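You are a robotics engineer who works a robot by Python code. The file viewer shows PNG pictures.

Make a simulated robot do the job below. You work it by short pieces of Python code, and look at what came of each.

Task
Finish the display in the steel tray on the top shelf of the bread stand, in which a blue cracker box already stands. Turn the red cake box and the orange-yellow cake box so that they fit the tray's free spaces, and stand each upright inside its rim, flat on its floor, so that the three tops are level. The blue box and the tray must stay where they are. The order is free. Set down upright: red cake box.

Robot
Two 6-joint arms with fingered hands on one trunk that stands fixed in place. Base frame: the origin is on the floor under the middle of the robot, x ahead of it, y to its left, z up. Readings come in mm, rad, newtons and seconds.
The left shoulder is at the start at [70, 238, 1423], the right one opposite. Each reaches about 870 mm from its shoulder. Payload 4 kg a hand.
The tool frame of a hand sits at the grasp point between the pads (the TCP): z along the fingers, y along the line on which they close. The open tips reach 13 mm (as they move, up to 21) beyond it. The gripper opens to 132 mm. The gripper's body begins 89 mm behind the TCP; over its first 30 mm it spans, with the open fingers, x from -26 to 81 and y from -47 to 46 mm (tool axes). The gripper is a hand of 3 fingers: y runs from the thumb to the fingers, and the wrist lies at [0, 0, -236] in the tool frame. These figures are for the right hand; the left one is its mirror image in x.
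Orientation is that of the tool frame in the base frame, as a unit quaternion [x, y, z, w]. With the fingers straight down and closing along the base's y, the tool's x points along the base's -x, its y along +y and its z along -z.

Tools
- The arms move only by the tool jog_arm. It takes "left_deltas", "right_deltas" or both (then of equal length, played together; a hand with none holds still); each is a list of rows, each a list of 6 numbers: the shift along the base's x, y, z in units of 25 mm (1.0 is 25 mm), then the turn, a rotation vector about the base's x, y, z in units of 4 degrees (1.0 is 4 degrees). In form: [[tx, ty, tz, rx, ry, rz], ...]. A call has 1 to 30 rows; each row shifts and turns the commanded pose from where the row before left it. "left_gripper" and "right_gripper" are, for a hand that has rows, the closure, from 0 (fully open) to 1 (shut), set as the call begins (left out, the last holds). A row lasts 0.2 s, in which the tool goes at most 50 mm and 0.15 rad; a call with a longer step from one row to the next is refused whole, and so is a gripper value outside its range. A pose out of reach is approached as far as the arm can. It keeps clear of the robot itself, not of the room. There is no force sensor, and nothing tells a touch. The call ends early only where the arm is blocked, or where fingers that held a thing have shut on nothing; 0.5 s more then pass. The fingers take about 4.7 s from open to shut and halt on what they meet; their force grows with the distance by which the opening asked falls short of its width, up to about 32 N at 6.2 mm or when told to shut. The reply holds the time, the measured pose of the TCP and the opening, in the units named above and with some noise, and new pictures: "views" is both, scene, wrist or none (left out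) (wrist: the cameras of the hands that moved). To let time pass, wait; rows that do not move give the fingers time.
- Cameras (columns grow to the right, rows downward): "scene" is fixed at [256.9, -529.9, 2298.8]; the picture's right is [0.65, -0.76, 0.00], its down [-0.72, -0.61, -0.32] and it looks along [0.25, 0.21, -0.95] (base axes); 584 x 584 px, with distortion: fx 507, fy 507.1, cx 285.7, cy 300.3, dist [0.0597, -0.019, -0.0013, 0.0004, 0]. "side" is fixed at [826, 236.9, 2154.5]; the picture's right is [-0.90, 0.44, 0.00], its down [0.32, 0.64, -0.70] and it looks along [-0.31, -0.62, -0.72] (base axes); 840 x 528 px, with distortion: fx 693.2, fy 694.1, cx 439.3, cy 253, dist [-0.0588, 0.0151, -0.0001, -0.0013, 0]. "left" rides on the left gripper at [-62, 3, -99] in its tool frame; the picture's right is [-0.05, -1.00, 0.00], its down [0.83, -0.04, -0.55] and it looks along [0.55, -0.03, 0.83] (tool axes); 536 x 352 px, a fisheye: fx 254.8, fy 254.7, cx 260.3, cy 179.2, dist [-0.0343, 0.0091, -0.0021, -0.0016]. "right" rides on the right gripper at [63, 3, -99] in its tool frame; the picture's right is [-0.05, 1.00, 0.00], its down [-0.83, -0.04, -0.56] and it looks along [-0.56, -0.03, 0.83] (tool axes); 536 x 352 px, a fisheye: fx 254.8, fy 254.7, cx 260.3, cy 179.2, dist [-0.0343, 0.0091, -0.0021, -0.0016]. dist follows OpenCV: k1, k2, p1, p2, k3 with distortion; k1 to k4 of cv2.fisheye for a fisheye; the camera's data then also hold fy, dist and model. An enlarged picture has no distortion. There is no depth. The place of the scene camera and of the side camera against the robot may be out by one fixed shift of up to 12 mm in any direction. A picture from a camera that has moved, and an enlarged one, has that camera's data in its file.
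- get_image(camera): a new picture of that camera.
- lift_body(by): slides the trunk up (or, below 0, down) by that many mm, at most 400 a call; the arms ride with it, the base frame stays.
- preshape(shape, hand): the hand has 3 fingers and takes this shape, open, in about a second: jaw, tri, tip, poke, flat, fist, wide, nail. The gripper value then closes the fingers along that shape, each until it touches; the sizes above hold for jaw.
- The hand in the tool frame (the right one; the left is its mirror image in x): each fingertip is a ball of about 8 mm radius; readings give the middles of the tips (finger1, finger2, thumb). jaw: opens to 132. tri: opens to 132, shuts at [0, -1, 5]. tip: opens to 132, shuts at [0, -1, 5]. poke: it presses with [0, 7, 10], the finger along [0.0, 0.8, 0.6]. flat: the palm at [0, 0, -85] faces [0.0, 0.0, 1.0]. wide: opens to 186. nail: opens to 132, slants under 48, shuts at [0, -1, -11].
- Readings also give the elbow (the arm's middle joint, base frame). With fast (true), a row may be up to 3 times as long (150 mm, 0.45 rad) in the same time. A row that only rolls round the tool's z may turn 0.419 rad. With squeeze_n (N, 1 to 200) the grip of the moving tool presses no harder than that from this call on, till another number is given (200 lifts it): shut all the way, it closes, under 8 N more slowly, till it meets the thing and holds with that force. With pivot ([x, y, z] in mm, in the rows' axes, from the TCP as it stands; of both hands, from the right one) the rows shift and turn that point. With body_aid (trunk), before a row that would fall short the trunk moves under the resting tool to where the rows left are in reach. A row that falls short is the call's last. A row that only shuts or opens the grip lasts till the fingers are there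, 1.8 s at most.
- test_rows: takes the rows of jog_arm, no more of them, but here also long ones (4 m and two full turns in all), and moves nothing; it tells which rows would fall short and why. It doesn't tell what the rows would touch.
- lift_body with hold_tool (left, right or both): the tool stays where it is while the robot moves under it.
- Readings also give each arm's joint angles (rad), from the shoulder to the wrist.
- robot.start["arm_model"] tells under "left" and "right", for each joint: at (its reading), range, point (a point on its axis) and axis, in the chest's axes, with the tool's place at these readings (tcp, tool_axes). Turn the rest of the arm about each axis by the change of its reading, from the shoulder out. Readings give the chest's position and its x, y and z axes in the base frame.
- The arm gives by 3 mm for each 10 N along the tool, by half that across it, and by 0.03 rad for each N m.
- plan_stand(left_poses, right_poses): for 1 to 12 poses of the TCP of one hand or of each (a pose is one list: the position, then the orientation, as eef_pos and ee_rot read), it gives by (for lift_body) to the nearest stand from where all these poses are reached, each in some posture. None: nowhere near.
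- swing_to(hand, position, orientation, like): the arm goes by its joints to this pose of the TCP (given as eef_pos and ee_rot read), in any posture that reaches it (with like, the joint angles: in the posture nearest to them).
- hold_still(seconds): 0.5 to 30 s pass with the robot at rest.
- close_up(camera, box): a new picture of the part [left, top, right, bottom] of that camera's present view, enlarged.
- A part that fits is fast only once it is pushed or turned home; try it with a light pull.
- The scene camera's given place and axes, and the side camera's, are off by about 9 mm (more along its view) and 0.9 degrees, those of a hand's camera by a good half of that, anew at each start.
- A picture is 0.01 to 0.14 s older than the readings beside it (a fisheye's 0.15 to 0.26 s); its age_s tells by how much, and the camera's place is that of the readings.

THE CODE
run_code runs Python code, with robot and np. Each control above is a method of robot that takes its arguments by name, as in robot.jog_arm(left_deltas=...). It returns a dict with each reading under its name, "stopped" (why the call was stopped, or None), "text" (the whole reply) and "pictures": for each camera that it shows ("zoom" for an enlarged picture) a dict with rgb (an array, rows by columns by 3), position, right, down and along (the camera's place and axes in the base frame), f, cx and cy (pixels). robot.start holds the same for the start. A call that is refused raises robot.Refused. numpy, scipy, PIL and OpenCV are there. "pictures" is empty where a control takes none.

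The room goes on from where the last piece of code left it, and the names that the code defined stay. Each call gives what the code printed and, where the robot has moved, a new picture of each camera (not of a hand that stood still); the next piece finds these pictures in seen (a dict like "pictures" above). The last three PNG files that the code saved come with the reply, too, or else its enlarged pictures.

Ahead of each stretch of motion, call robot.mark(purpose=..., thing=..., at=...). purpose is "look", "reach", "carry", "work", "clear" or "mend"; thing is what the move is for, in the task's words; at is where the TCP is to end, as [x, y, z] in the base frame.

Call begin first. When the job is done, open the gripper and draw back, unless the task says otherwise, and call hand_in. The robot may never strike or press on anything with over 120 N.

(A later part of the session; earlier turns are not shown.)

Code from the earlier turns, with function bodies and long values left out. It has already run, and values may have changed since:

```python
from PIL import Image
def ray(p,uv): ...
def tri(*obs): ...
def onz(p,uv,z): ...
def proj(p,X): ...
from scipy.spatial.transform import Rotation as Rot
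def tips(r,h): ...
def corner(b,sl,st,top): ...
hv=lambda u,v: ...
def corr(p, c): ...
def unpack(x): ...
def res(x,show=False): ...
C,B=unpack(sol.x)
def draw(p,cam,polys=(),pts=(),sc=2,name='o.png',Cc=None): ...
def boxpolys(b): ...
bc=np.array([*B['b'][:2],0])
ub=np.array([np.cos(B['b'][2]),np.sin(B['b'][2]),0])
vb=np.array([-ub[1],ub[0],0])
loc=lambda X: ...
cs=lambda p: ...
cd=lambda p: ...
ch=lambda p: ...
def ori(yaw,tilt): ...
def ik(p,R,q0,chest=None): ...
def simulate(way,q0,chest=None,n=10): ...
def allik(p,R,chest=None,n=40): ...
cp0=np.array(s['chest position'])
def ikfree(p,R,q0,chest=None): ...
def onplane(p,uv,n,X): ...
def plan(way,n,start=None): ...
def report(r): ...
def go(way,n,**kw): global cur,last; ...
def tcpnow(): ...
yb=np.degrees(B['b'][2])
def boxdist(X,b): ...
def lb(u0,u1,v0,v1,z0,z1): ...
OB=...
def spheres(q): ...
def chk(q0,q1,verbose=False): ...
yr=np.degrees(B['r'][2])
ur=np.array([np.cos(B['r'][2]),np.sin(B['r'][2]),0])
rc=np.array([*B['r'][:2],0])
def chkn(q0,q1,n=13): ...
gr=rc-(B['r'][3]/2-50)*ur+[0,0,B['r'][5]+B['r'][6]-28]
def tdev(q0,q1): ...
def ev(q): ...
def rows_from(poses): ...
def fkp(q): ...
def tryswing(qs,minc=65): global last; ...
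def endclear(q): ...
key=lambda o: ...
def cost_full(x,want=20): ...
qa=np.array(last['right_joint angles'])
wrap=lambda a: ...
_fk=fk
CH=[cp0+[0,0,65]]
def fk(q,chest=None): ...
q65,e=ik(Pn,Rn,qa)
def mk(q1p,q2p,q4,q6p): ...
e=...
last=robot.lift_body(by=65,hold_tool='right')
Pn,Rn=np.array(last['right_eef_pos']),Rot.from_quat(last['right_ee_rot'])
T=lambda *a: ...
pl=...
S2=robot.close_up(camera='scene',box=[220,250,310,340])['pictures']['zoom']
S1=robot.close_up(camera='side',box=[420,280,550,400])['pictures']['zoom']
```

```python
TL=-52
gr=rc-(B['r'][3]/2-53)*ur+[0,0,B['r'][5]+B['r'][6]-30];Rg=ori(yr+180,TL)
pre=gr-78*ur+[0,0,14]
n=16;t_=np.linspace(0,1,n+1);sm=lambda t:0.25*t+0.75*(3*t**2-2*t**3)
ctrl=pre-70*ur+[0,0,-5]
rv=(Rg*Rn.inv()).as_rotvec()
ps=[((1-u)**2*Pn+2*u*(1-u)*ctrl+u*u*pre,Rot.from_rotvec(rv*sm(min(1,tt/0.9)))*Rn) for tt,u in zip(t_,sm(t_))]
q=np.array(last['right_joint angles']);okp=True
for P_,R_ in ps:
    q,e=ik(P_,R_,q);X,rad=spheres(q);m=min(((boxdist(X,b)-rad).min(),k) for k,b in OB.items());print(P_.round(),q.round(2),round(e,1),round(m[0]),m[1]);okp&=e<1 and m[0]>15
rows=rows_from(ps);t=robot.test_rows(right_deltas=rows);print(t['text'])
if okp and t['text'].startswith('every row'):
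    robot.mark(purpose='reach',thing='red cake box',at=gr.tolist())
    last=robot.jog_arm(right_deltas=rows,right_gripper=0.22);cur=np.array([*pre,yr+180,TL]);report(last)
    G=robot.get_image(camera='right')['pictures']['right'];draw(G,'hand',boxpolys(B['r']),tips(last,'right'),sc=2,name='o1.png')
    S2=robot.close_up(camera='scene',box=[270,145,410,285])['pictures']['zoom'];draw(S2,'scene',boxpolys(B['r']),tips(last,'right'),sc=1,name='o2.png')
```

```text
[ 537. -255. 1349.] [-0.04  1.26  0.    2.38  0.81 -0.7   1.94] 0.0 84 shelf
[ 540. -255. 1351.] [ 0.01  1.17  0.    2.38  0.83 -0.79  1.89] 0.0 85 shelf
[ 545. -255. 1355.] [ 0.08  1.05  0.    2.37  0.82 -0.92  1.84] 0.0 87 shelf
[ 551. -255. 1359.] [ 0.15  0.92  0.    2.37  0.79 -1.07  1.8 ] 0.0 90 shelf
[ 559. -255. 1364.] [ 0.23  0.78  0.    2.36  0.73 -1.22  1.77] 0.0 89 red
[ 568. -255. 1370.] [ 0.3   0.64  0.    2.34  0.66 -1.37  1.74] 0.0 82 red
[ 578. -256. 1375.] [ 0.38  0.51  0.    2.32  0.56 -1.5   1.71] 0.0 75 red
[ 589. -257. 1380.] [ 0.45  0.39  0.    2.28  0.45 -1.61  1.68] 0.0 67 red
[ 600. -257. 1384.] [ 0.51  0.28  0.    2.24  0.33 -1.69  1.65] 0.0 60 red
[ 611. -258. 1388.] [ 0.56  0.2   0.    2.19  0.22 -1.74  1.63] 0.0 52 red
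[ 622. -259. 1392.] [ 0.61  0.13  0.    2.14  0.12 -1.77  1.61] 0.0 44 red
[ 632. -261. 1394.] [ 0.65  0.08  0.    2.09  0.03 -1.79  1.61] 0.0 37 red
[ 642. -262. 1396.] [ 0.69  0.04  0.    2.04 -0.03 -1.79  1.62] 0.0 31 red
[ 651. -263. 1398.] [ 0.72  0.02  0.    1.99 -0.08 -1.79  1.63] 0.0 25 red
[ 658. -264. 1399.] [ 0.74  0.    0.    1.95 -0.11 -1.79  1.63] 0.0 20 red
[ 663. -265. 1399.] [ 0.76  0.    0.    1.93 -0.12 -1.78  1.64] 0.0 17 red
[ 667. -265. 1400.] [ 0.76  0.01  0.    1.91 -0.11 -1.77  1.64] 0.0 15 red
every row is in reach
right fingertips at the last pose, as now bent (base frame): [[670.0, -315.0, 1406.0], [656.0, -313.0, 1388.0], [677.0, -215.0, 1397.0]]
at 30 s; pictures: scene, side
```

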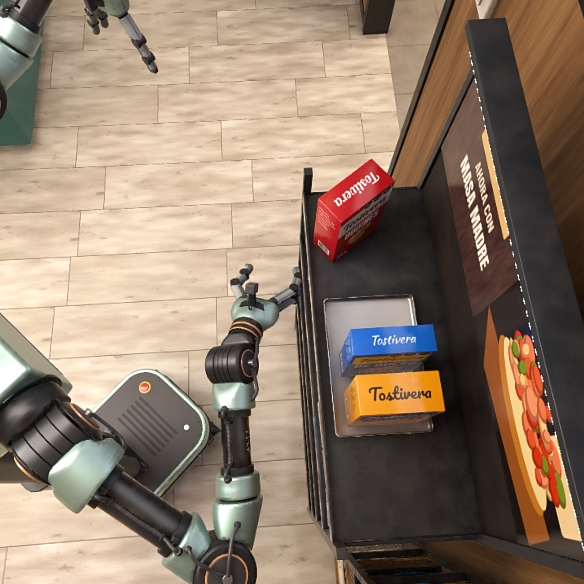

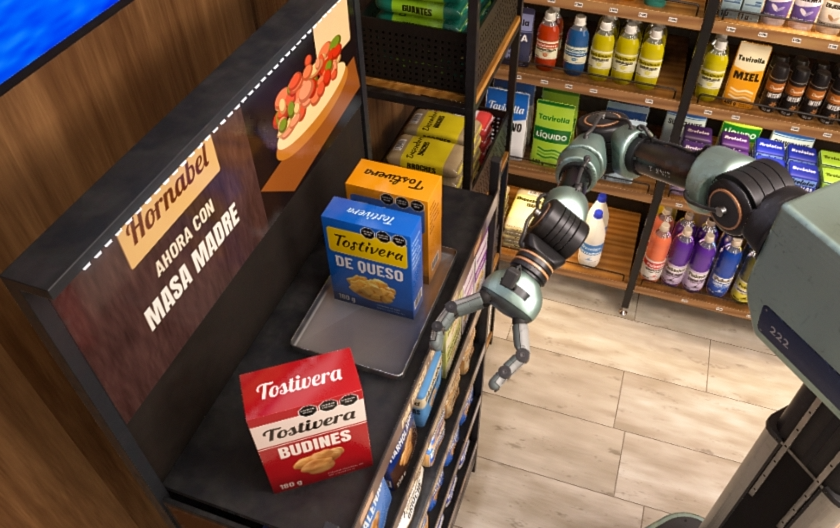

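```python
robot.mark(purpose='reach',thing='red cake box',at=gr.tolist())
last=robot.jog_arm(right_deltas=rows,right_gripper=0.22);cur=np.array([*pre,yr+180,TL]);report(last)
G=robot.get_image(camera='right')['pictures']['right'];draw(G,'hand',boxpolys(B['r']),tips(last,'right'),sc=3,name='o1.png')
S2=robot.close_up(camera='scene',box=[270,145,410,285])['pictures']['zoom'];draw(S2,'scene',boxpolys(B['r']),tips(last,'right'),sc=2,name='o2.png')
```

```text
t 33.9 stopped None pos [664.8, -264.3, 1399.5] err [-1.907  0.895 -0.029] rot err deg [-0.285  0.072 -0.076] 
width 101.1 tips [[12.3, 59.2, 4.9], [-12.1, 59.7, 5.0], [0.3, -60.9, 4.2]] 
q [0.761, -0.005, 0.0, 1.932, -0.129, -1.787, 1.632] chest [5.2, -0.3, 1487.2]
at 34 s; pictures: scene, right, side, o1.png, o2.png
```

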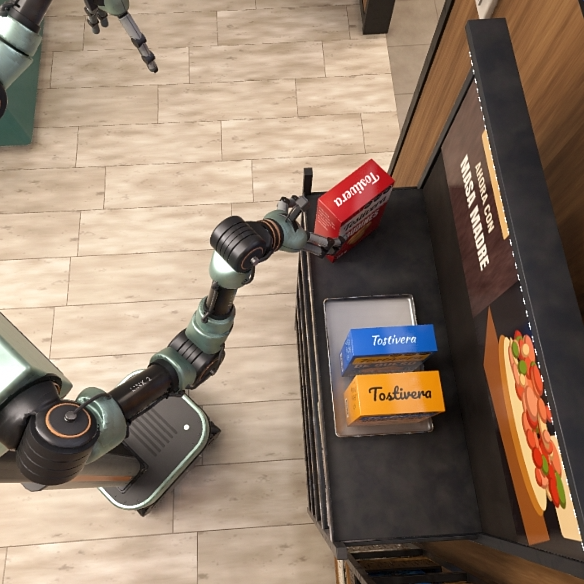

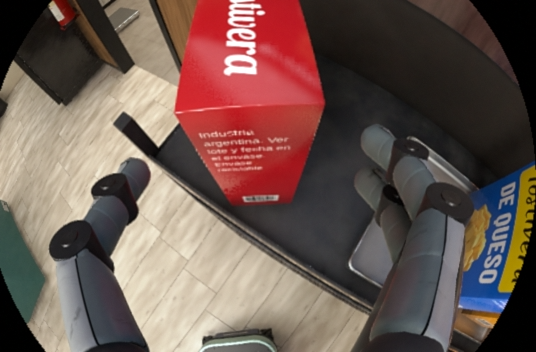

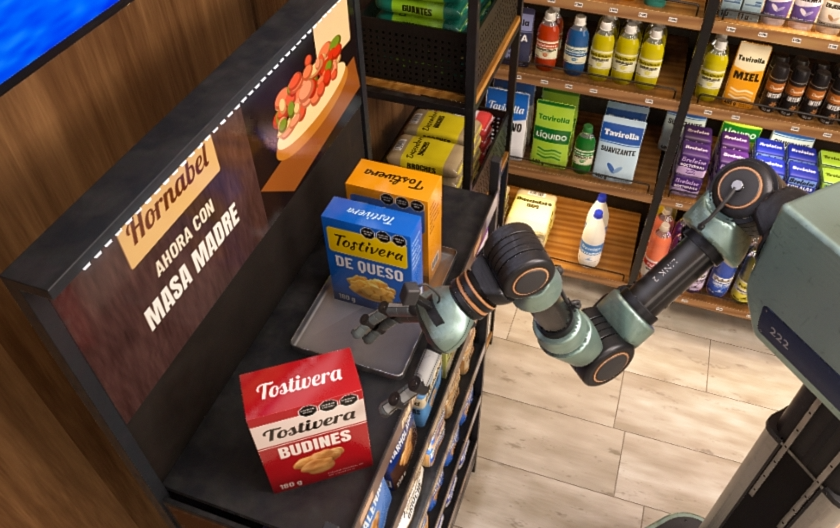

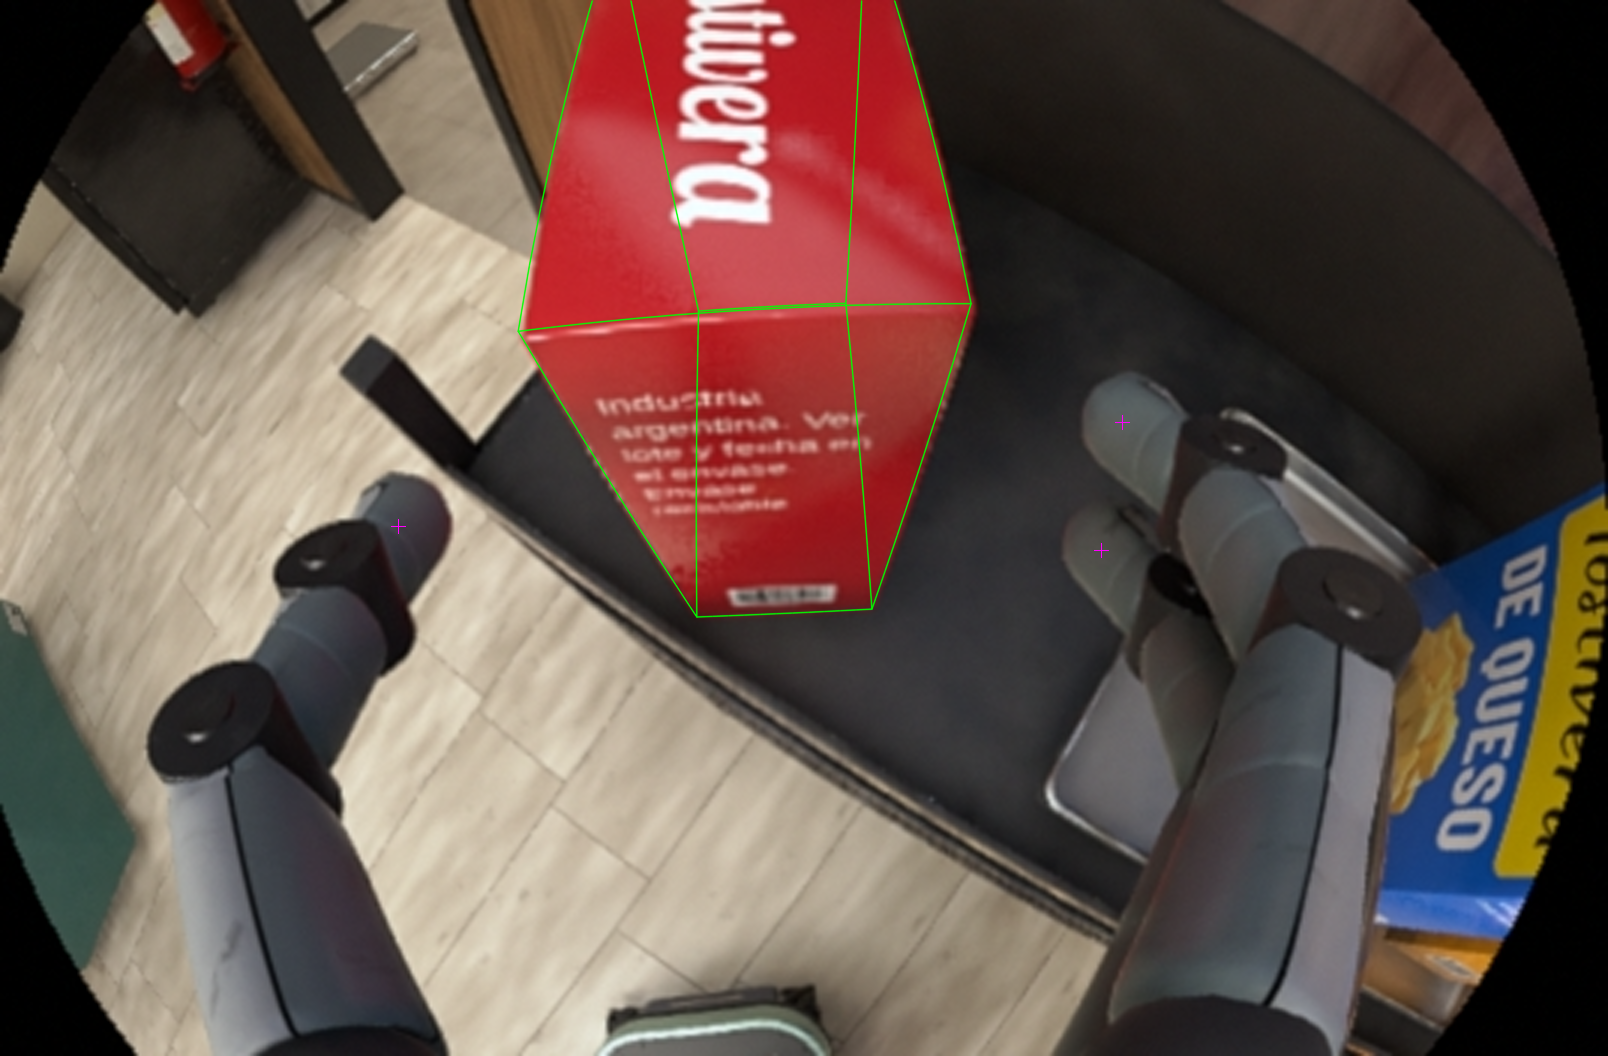

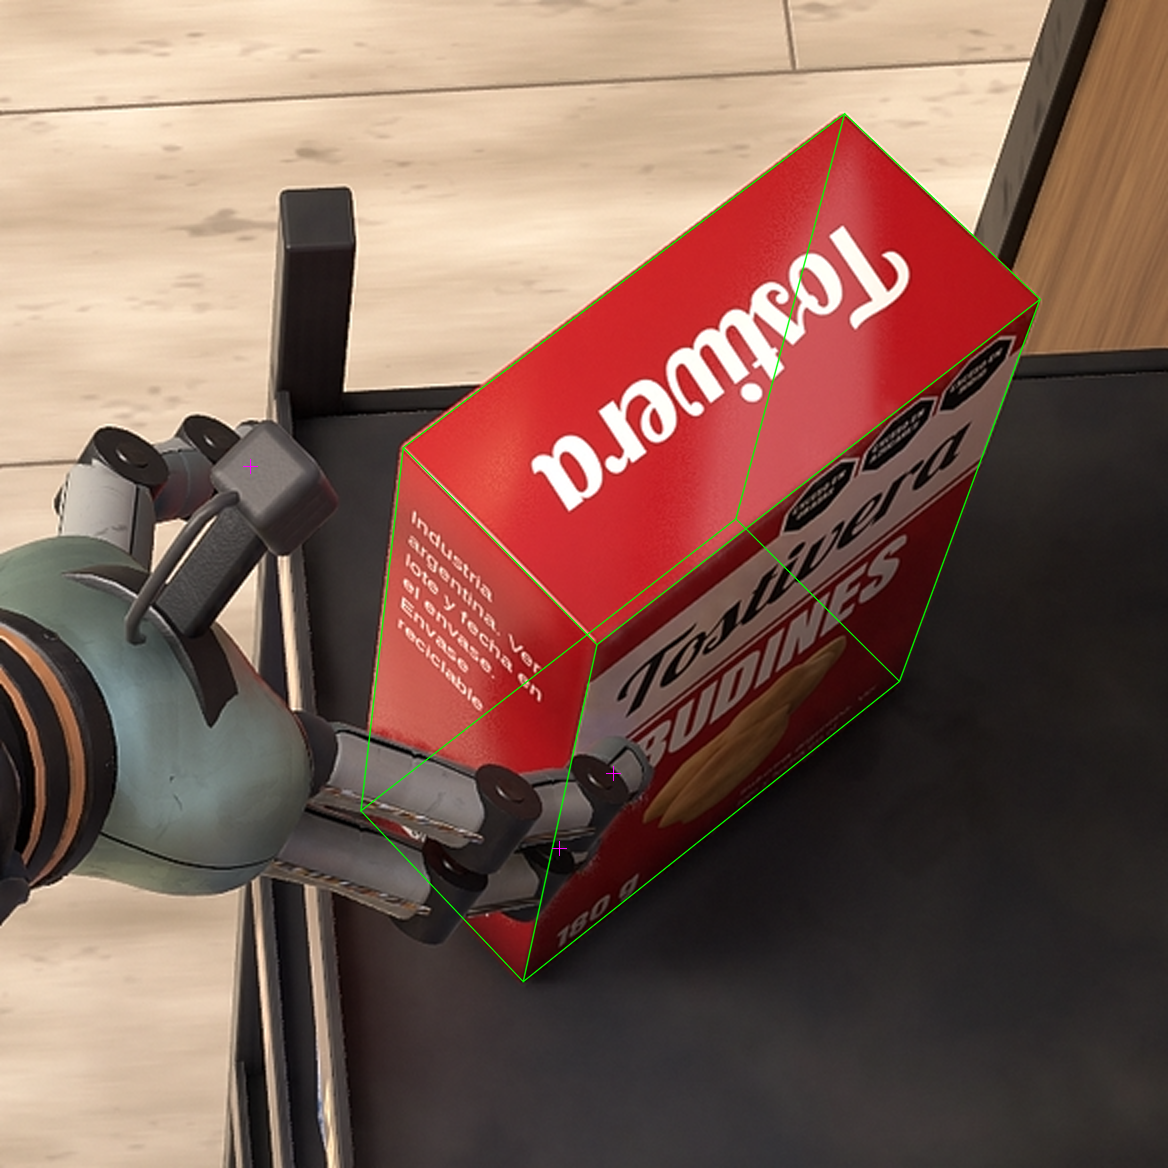

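```python
cur[:3]+=np.array([-1.0,0.5,0])
g2=gr+1.0*Rg.apply([0,1,0])
r=go([[*g2,yr+180,TL]],8,right_gripper=0.3)
if r['stopped'] is None and np.linalg.norm(np.array(r['right_eef_pos'])-g2)<4:
    last=robot.jog_arm(right_deltas=[[0]*6]*4,right_gripper=1.0,squeeze_n=28);report(last);rg=last
G5=robot.get_image(camera='right')['pictures']['right'];draw(G5,'hand',boxpolys(B['r']),tips(last,'right'),sc=2,name='o1.png')
S2=robot.close_up(camera='scene',box=[270,145,410,285])['pictures']['zoom'];draw(S2,'scene',boxpolys(B['r']),tips(last,'right'),sc=2,name='o2.png')
S1=robot.close_up(camera='side',box=[210,310,420,510])['pictures']['zoom'];draw(S1,'side',boxpolys(B['r']),tips(last,'right'),sc=2,name='o3.png')
```

```text
t 36.0 stopped None pos [745.0, -277.2, 1386.3] err [1.293 0.49  0.771] rot err deg [-0.285  0.072 -0.076] 
width 90.5 tips [[11.9, 54.1, 5.2], [-11.9, 53.8, 5.0], [-0.3, -54.5, 3.5]] 
q [0.878, 0.031, 0.0, 1.592, -0.091, -1.566, 1.662] chest [5.4, -0.3, 1487.2]
t 38.7 stopped None pos [745.1, -276.8, 1384.8] err [ 1.393  0.89  -0.729] rot err deg [-0.285  0.072 -0.076] 
width 59.0 tips [[11.9, 36.3, 4.4], [-11.9, 36.1, 5.2], [-0.1, -39.3, 3.3]] 
q [0.876, 0.03, 0.0, 1.592, -0.093, -1.566, 1.662] chest [5.7, -0.7, 1487.1]
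at 39 s; pictures: scene, right, side, o1.png, o2.png, o3.png
```

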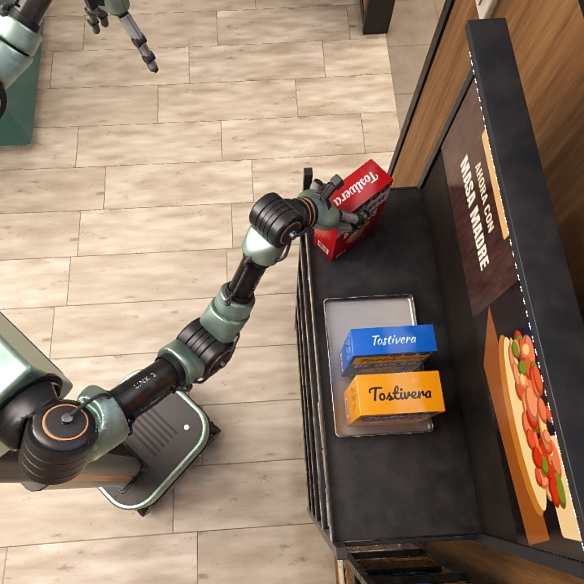

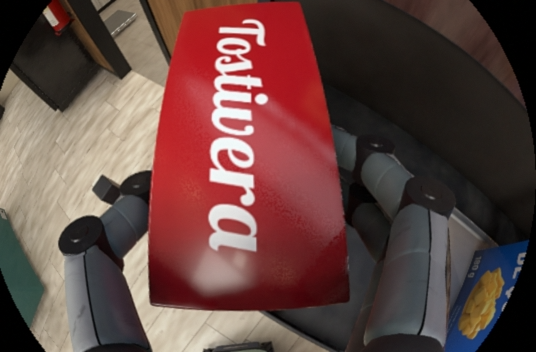

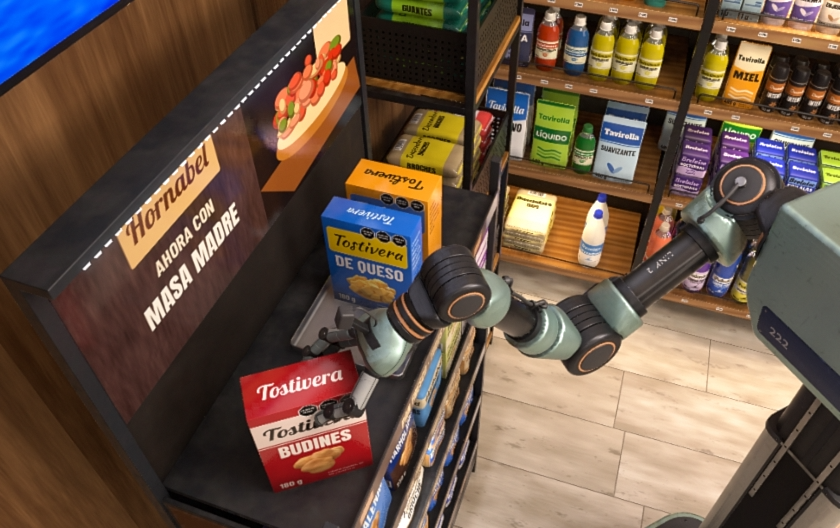

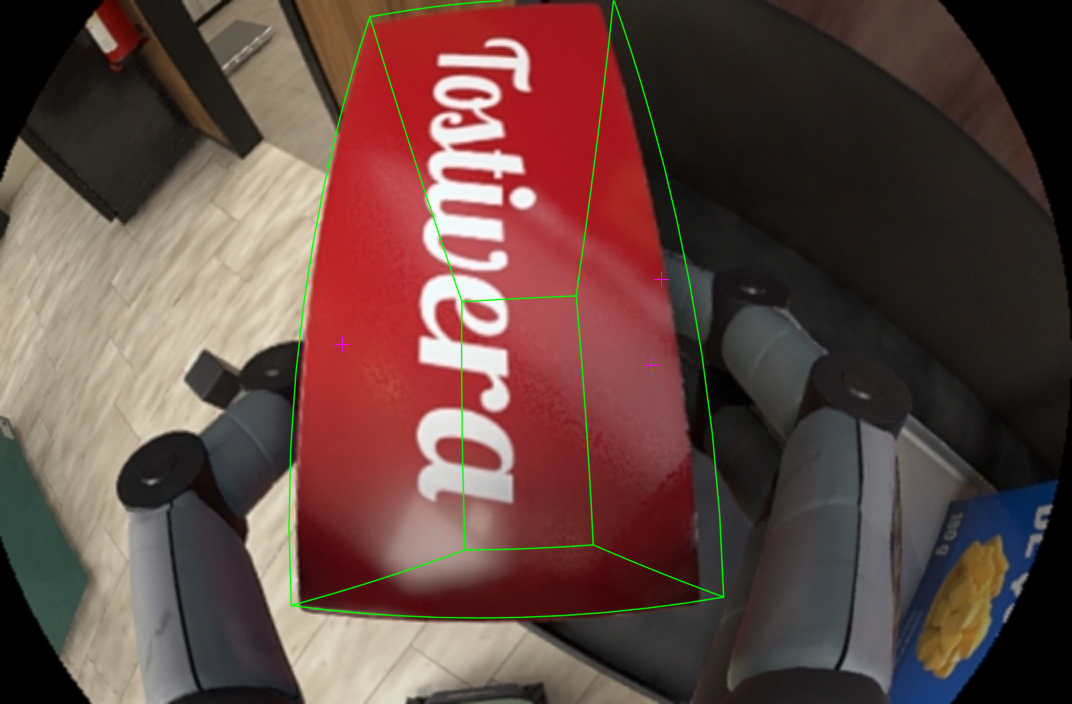

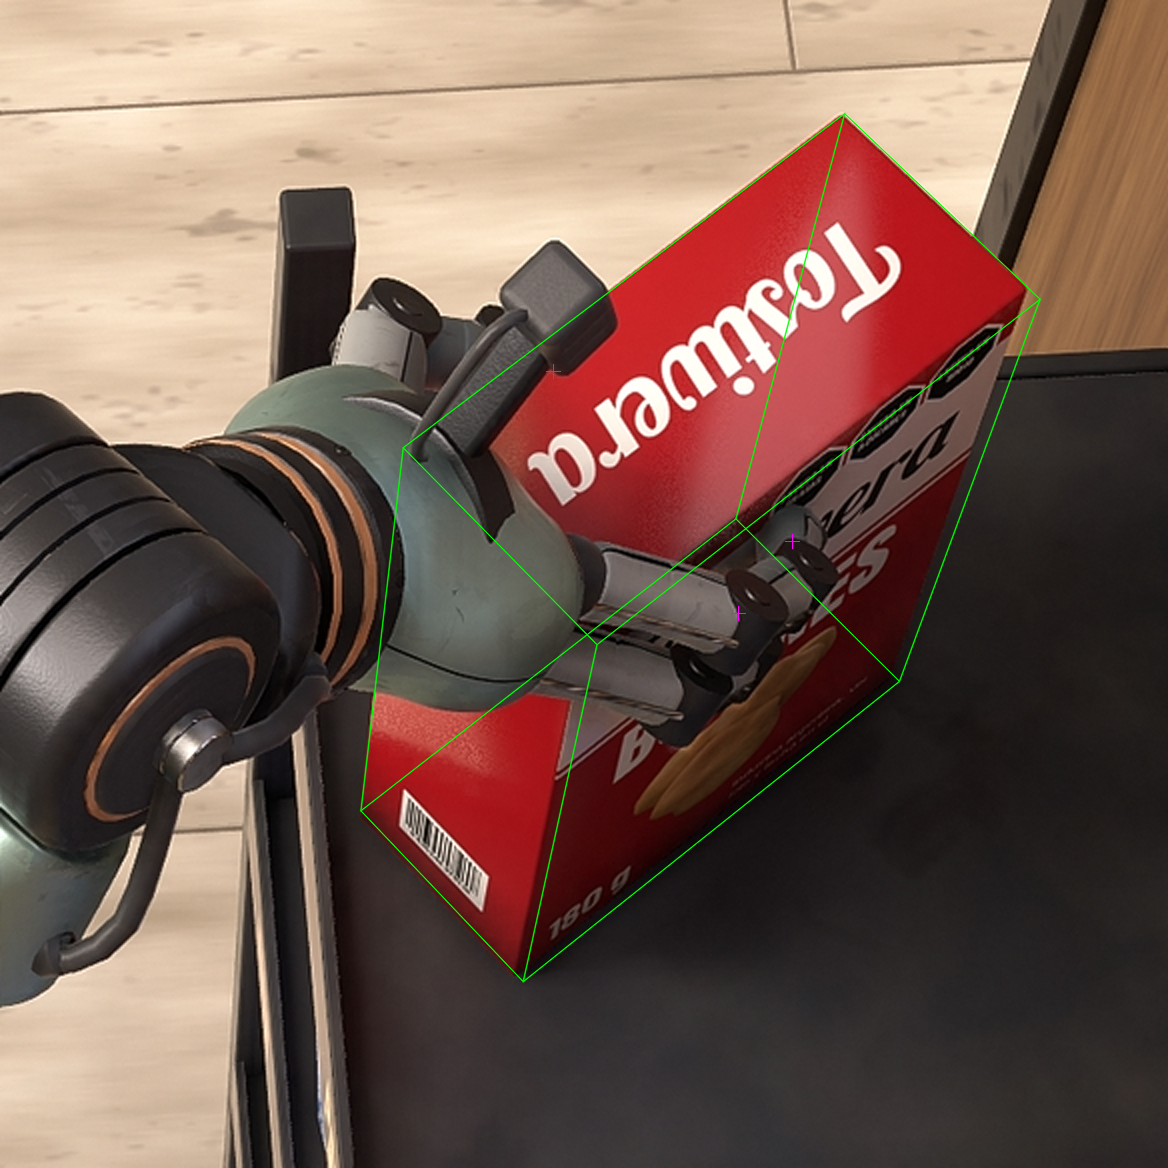

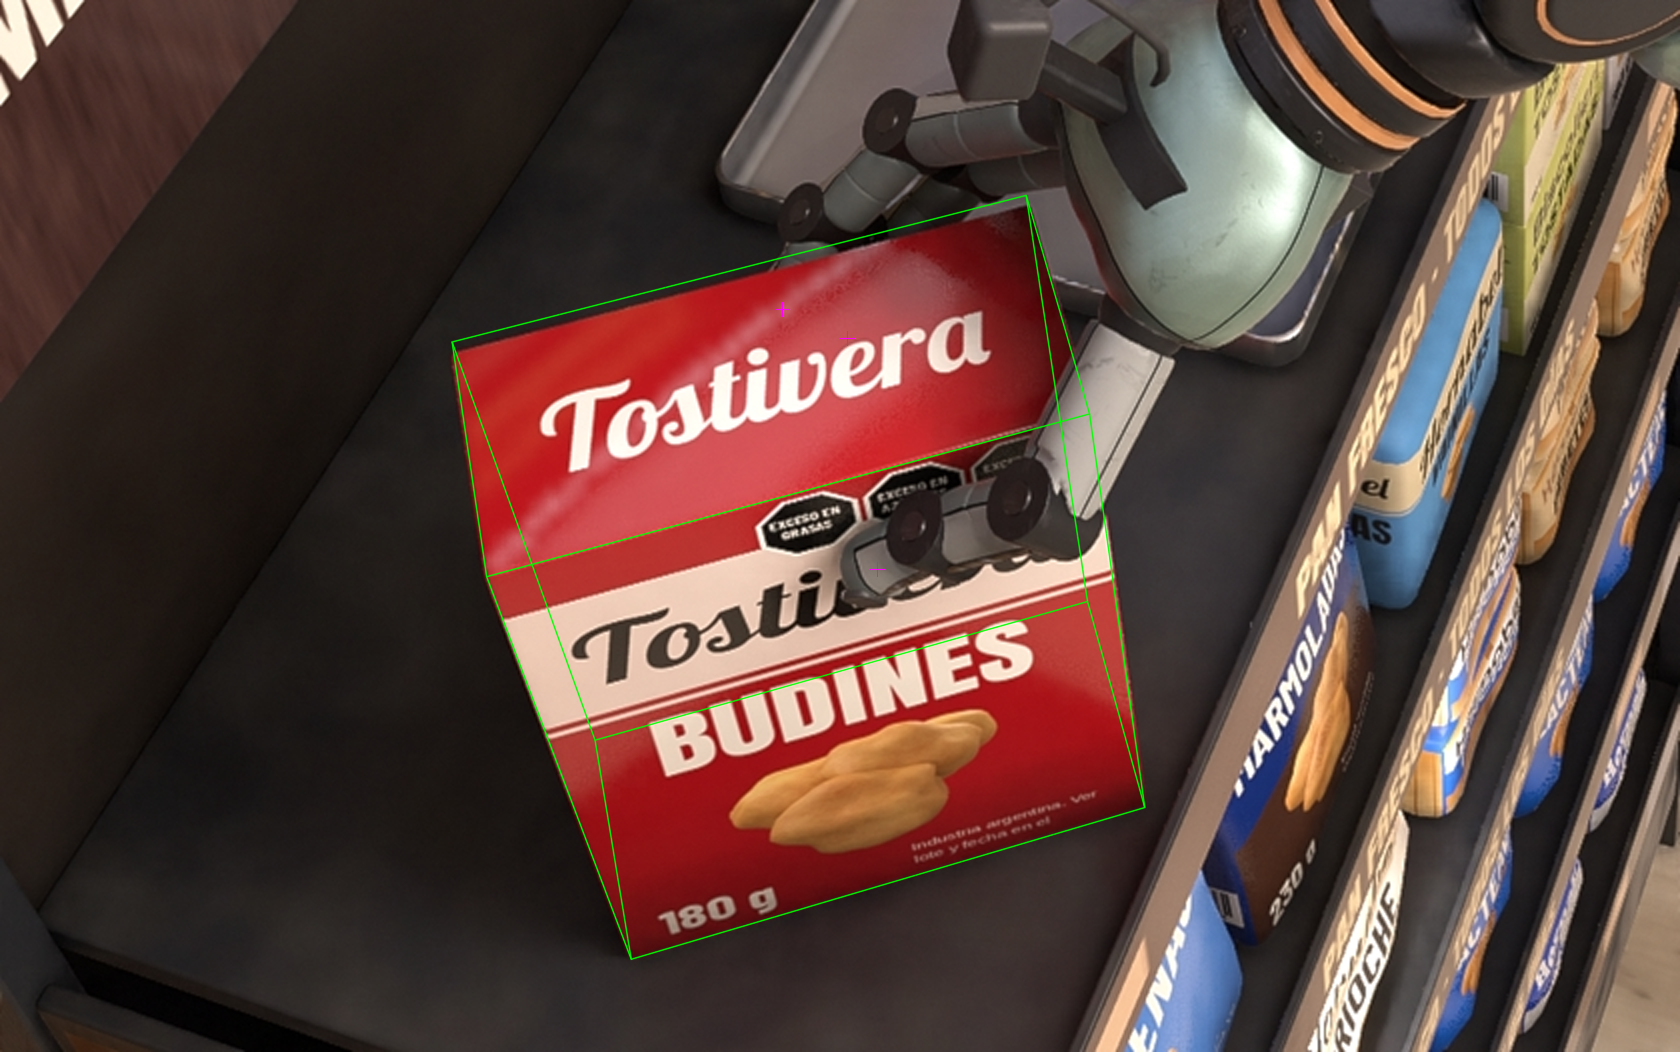

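```python
last=robot.jog_arm(right_deltas=[[0]*6]*2,squeeze_n=18);report(last);rg=last
G5=robot.get_image(camera='right')['pictures']['right'];draw(G5,'hand',boxpolys(B['r']),tips(last,'right'),sc=2,name='o1.png')
S2=robot.close_up(camera='scene',box=[270,145,410,285])['pictures']['zoom'];draw(S2,'scene',boxpolys(B['r']),tips(last,'right'),sc=2,name='o2.png')
```

```text
t 39.6 stopped None pos [745.2, -276.6, 1385.0] err [ 1.493  1.09  -0.529] rot err deg [-0.285  0.072 -0.076] 
width 59.4 tips [[11.9, 36.3, 4.4], [-11.9, 36.1, 5.2], [0.3, -41.1, 4.3]] 
q [0.876, 0.03, 0.0, 1.592, -0.093, -1.566, 1.662] chest [6.6, -0.8, 1487.4]
at 40 s; pictures: scene, side, o1.png, o2.png
```

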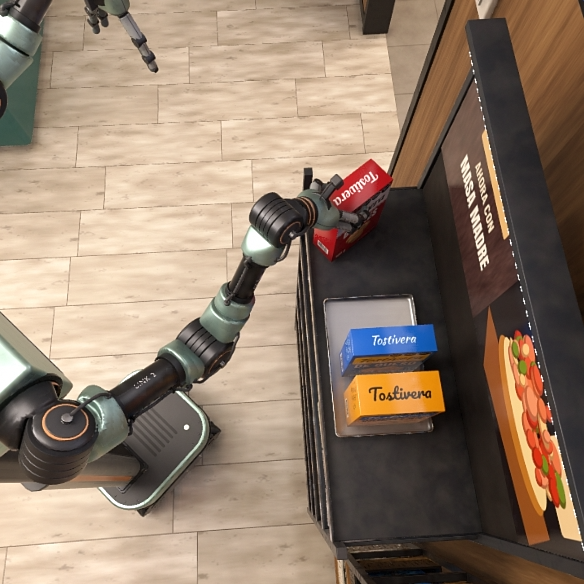

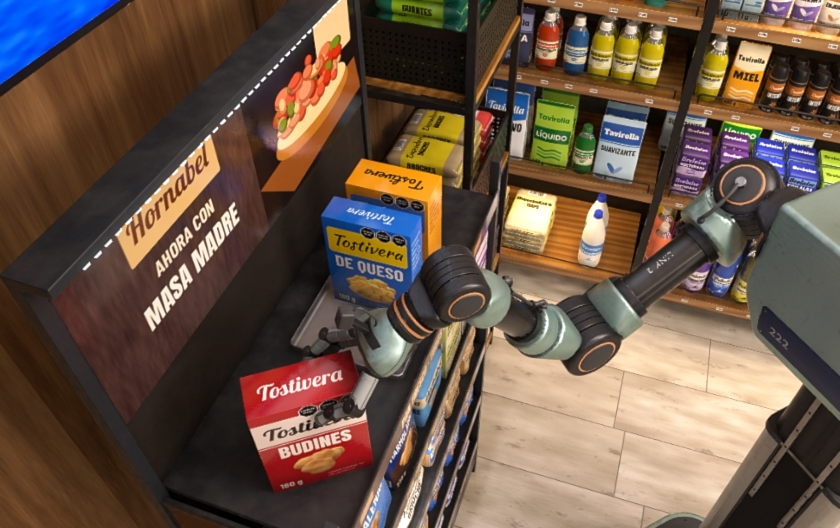

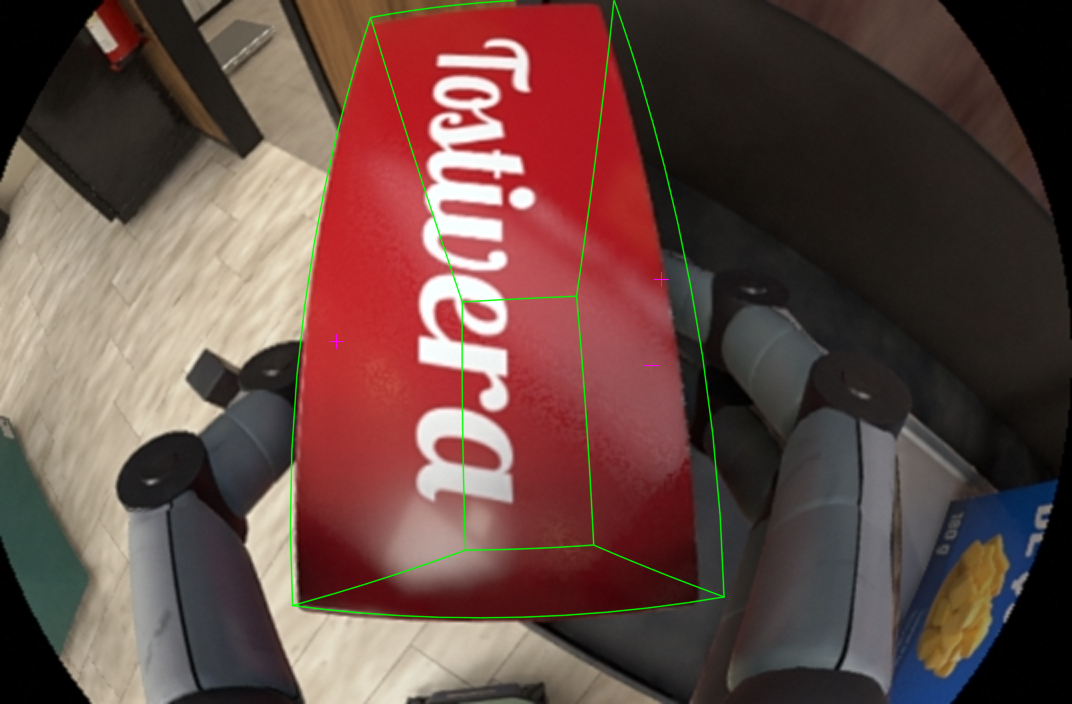

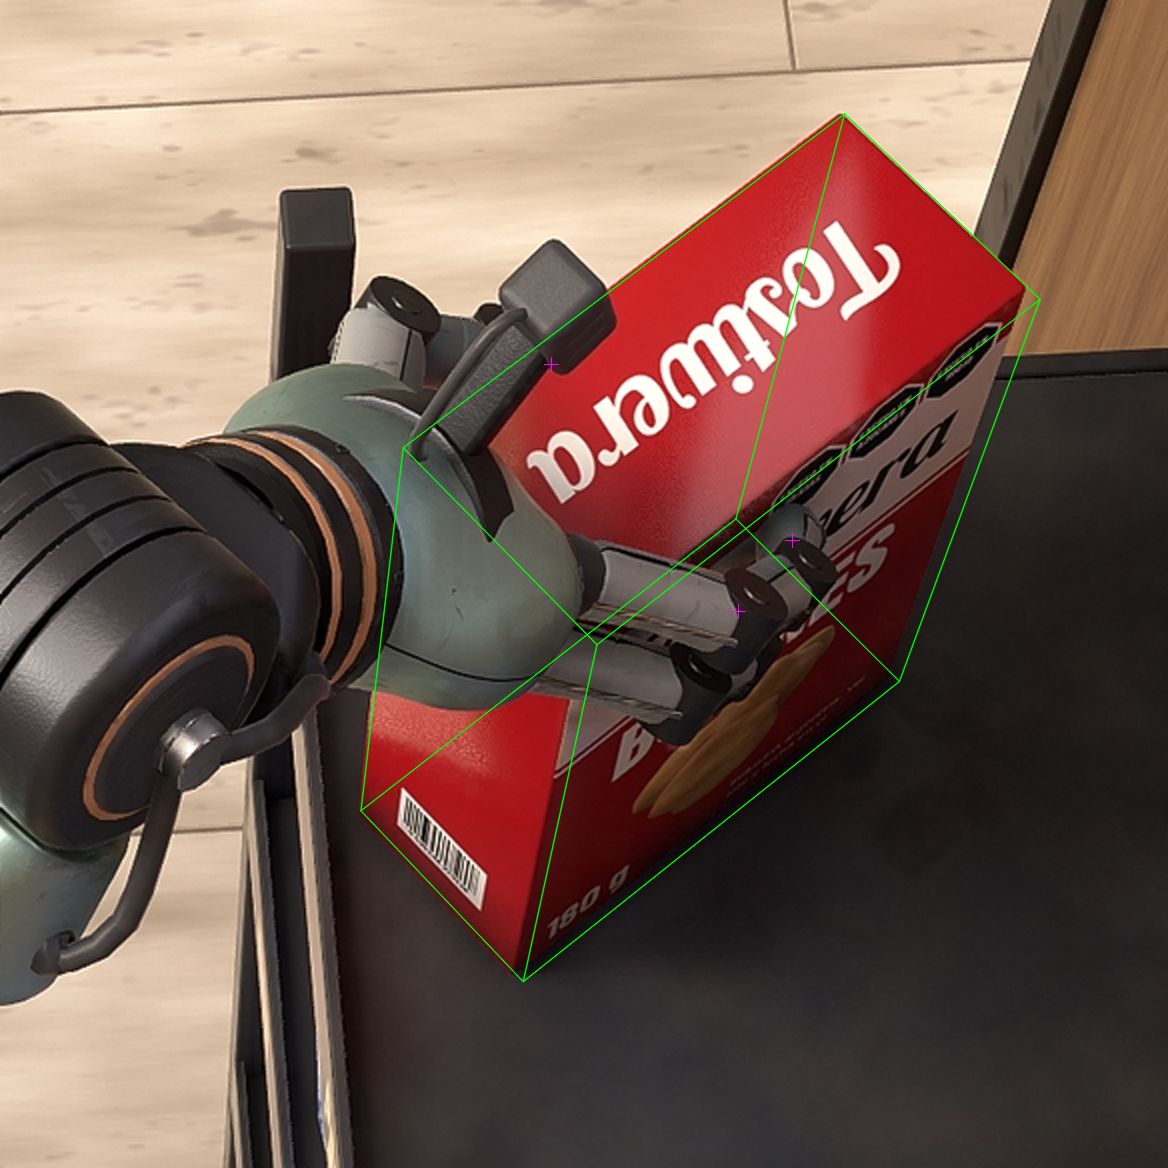

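```python
cur[:3]=[745.1,-276.8,1385.2];zg=cur[2]
off=(rc-np.r_[cur[:2],0])@ur;print(off)
pr=bc+99*vb-off*ub
Pg,Rgm=cur[:3].copy(),ori(*cur[3:])
def heldpolys(P_,R_,b=B['r']): return [[P_+R_.apply(Rgm.inv().apply(X-Pg)) for X in pl] for pl in boxpolys(b)]
mid=0.62*cur[:3]+0.38*pr
way=[[*(cur[:3]+2*ub)[:2],zg+24,yr+180,TL],[*mid[:2],zg+42,yr+180+0.45*(yb-yr),TL]]
rows,Q=plan(way+[[*pr[:2],zg+36,yb+180,TL],[*pr[:2],zg,yb+180,TL]],28);t=robot.test_rows(right_deltas=rows);print(t['text'])
q=np.array(last['right_joint angles'])
for w in Q[::4]:
    q,e=ik(w[:3],ori(*w[3:]),q);X,rad=spheres(q);print(q.round(2),min(((boxdist(X[9:],b)-rad[9:]).min().round(),k) for k,b in OB.items() if k!='red'))
if t['text'].startswith('every row'):
    robot.mark(purpose='carry',thing='red cake box',at=[pr[0],pr[1],zg+2])
    r=go(way,12)
    hp=heldpolys(np.array(r['right_eef_pos']),Rot.from_quat(r['right_ee_rot']))
    G6=robot.get_image(camera='right')['pictures']['right'];Image.fromarray(np.hstack([G5['rgb'],G6['rgb']])).save('o1.png')
    S2=robot.close_up(camera='scene',box=[290,170,450,330])['pictures']['zoom'];draw(S2,'scene',hp,sc=2,name='o2.png')
    S1=robot.close_up(camera='side',box=[220,260,430,460])['pictures']['zoom'];draw(S1,'side',hp,sc=2,name='o3.png')
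```

```text
17.47231134747538
every row is in reach
right fingertips at the last pose, as now bent (base frame): [[604.0, -473.0, 1392.0], [593.0, -463.0, 1373.0], [653.0, -413.0, 1383.0]]
[ 0.88  0.04  0.    1.57 -0.08 -1.55  1.66] (np.float64(150.0), 'blue')
[ 0.93  0.04  0.    1.55 -0.08 -1.58  1.66] (np.float64(152.0), 'blue')
[ 0.95  0.05  0.    1.58 -0.12 -1.63  1.69] (np.float64(154.0), 'blue')
[ 0.92  0.07  0.    1.68 -0.26 -1.73  1.79] (np.float64(150.0), 'blue')
[ 0.88  0.15  0.    1.78 -0.33 -1.83  1.88] (np.float64(109.0), 'blue')
[ 0.84  0.26  0.    1.83 -0.34 -1.9   1.97] (np.float64(76.0), 'blue')
[ 0.79  0.27  0.    1.85 -0.34 -1.88  2.  ] (np.float64(63.0), 'blue')
[ 0.73  0.28  0.    1.86 -0.33 -1.85  2.03] (np.float64(50.0), 'blue')
t 42.4 stopped None pos [696.5, -339.2, 1428.2] err [-1.863 -0.786  1.   ] rot err deg [-0.076  0.095 -0.424] 
width 60.1 tips [[11.9, 36.3, 4.4], [-11.9, 36.1, 5.2], [0.3, -41.1, 4.3]] 
q [0.915, 0.072, 0.0, 1.714, -0.279, -1.758, 1.796] chest [6.5, -1.1, 1487.4]
at 42 s; pictures: scene, right, side, o1.png, o2.png, o3.png
```

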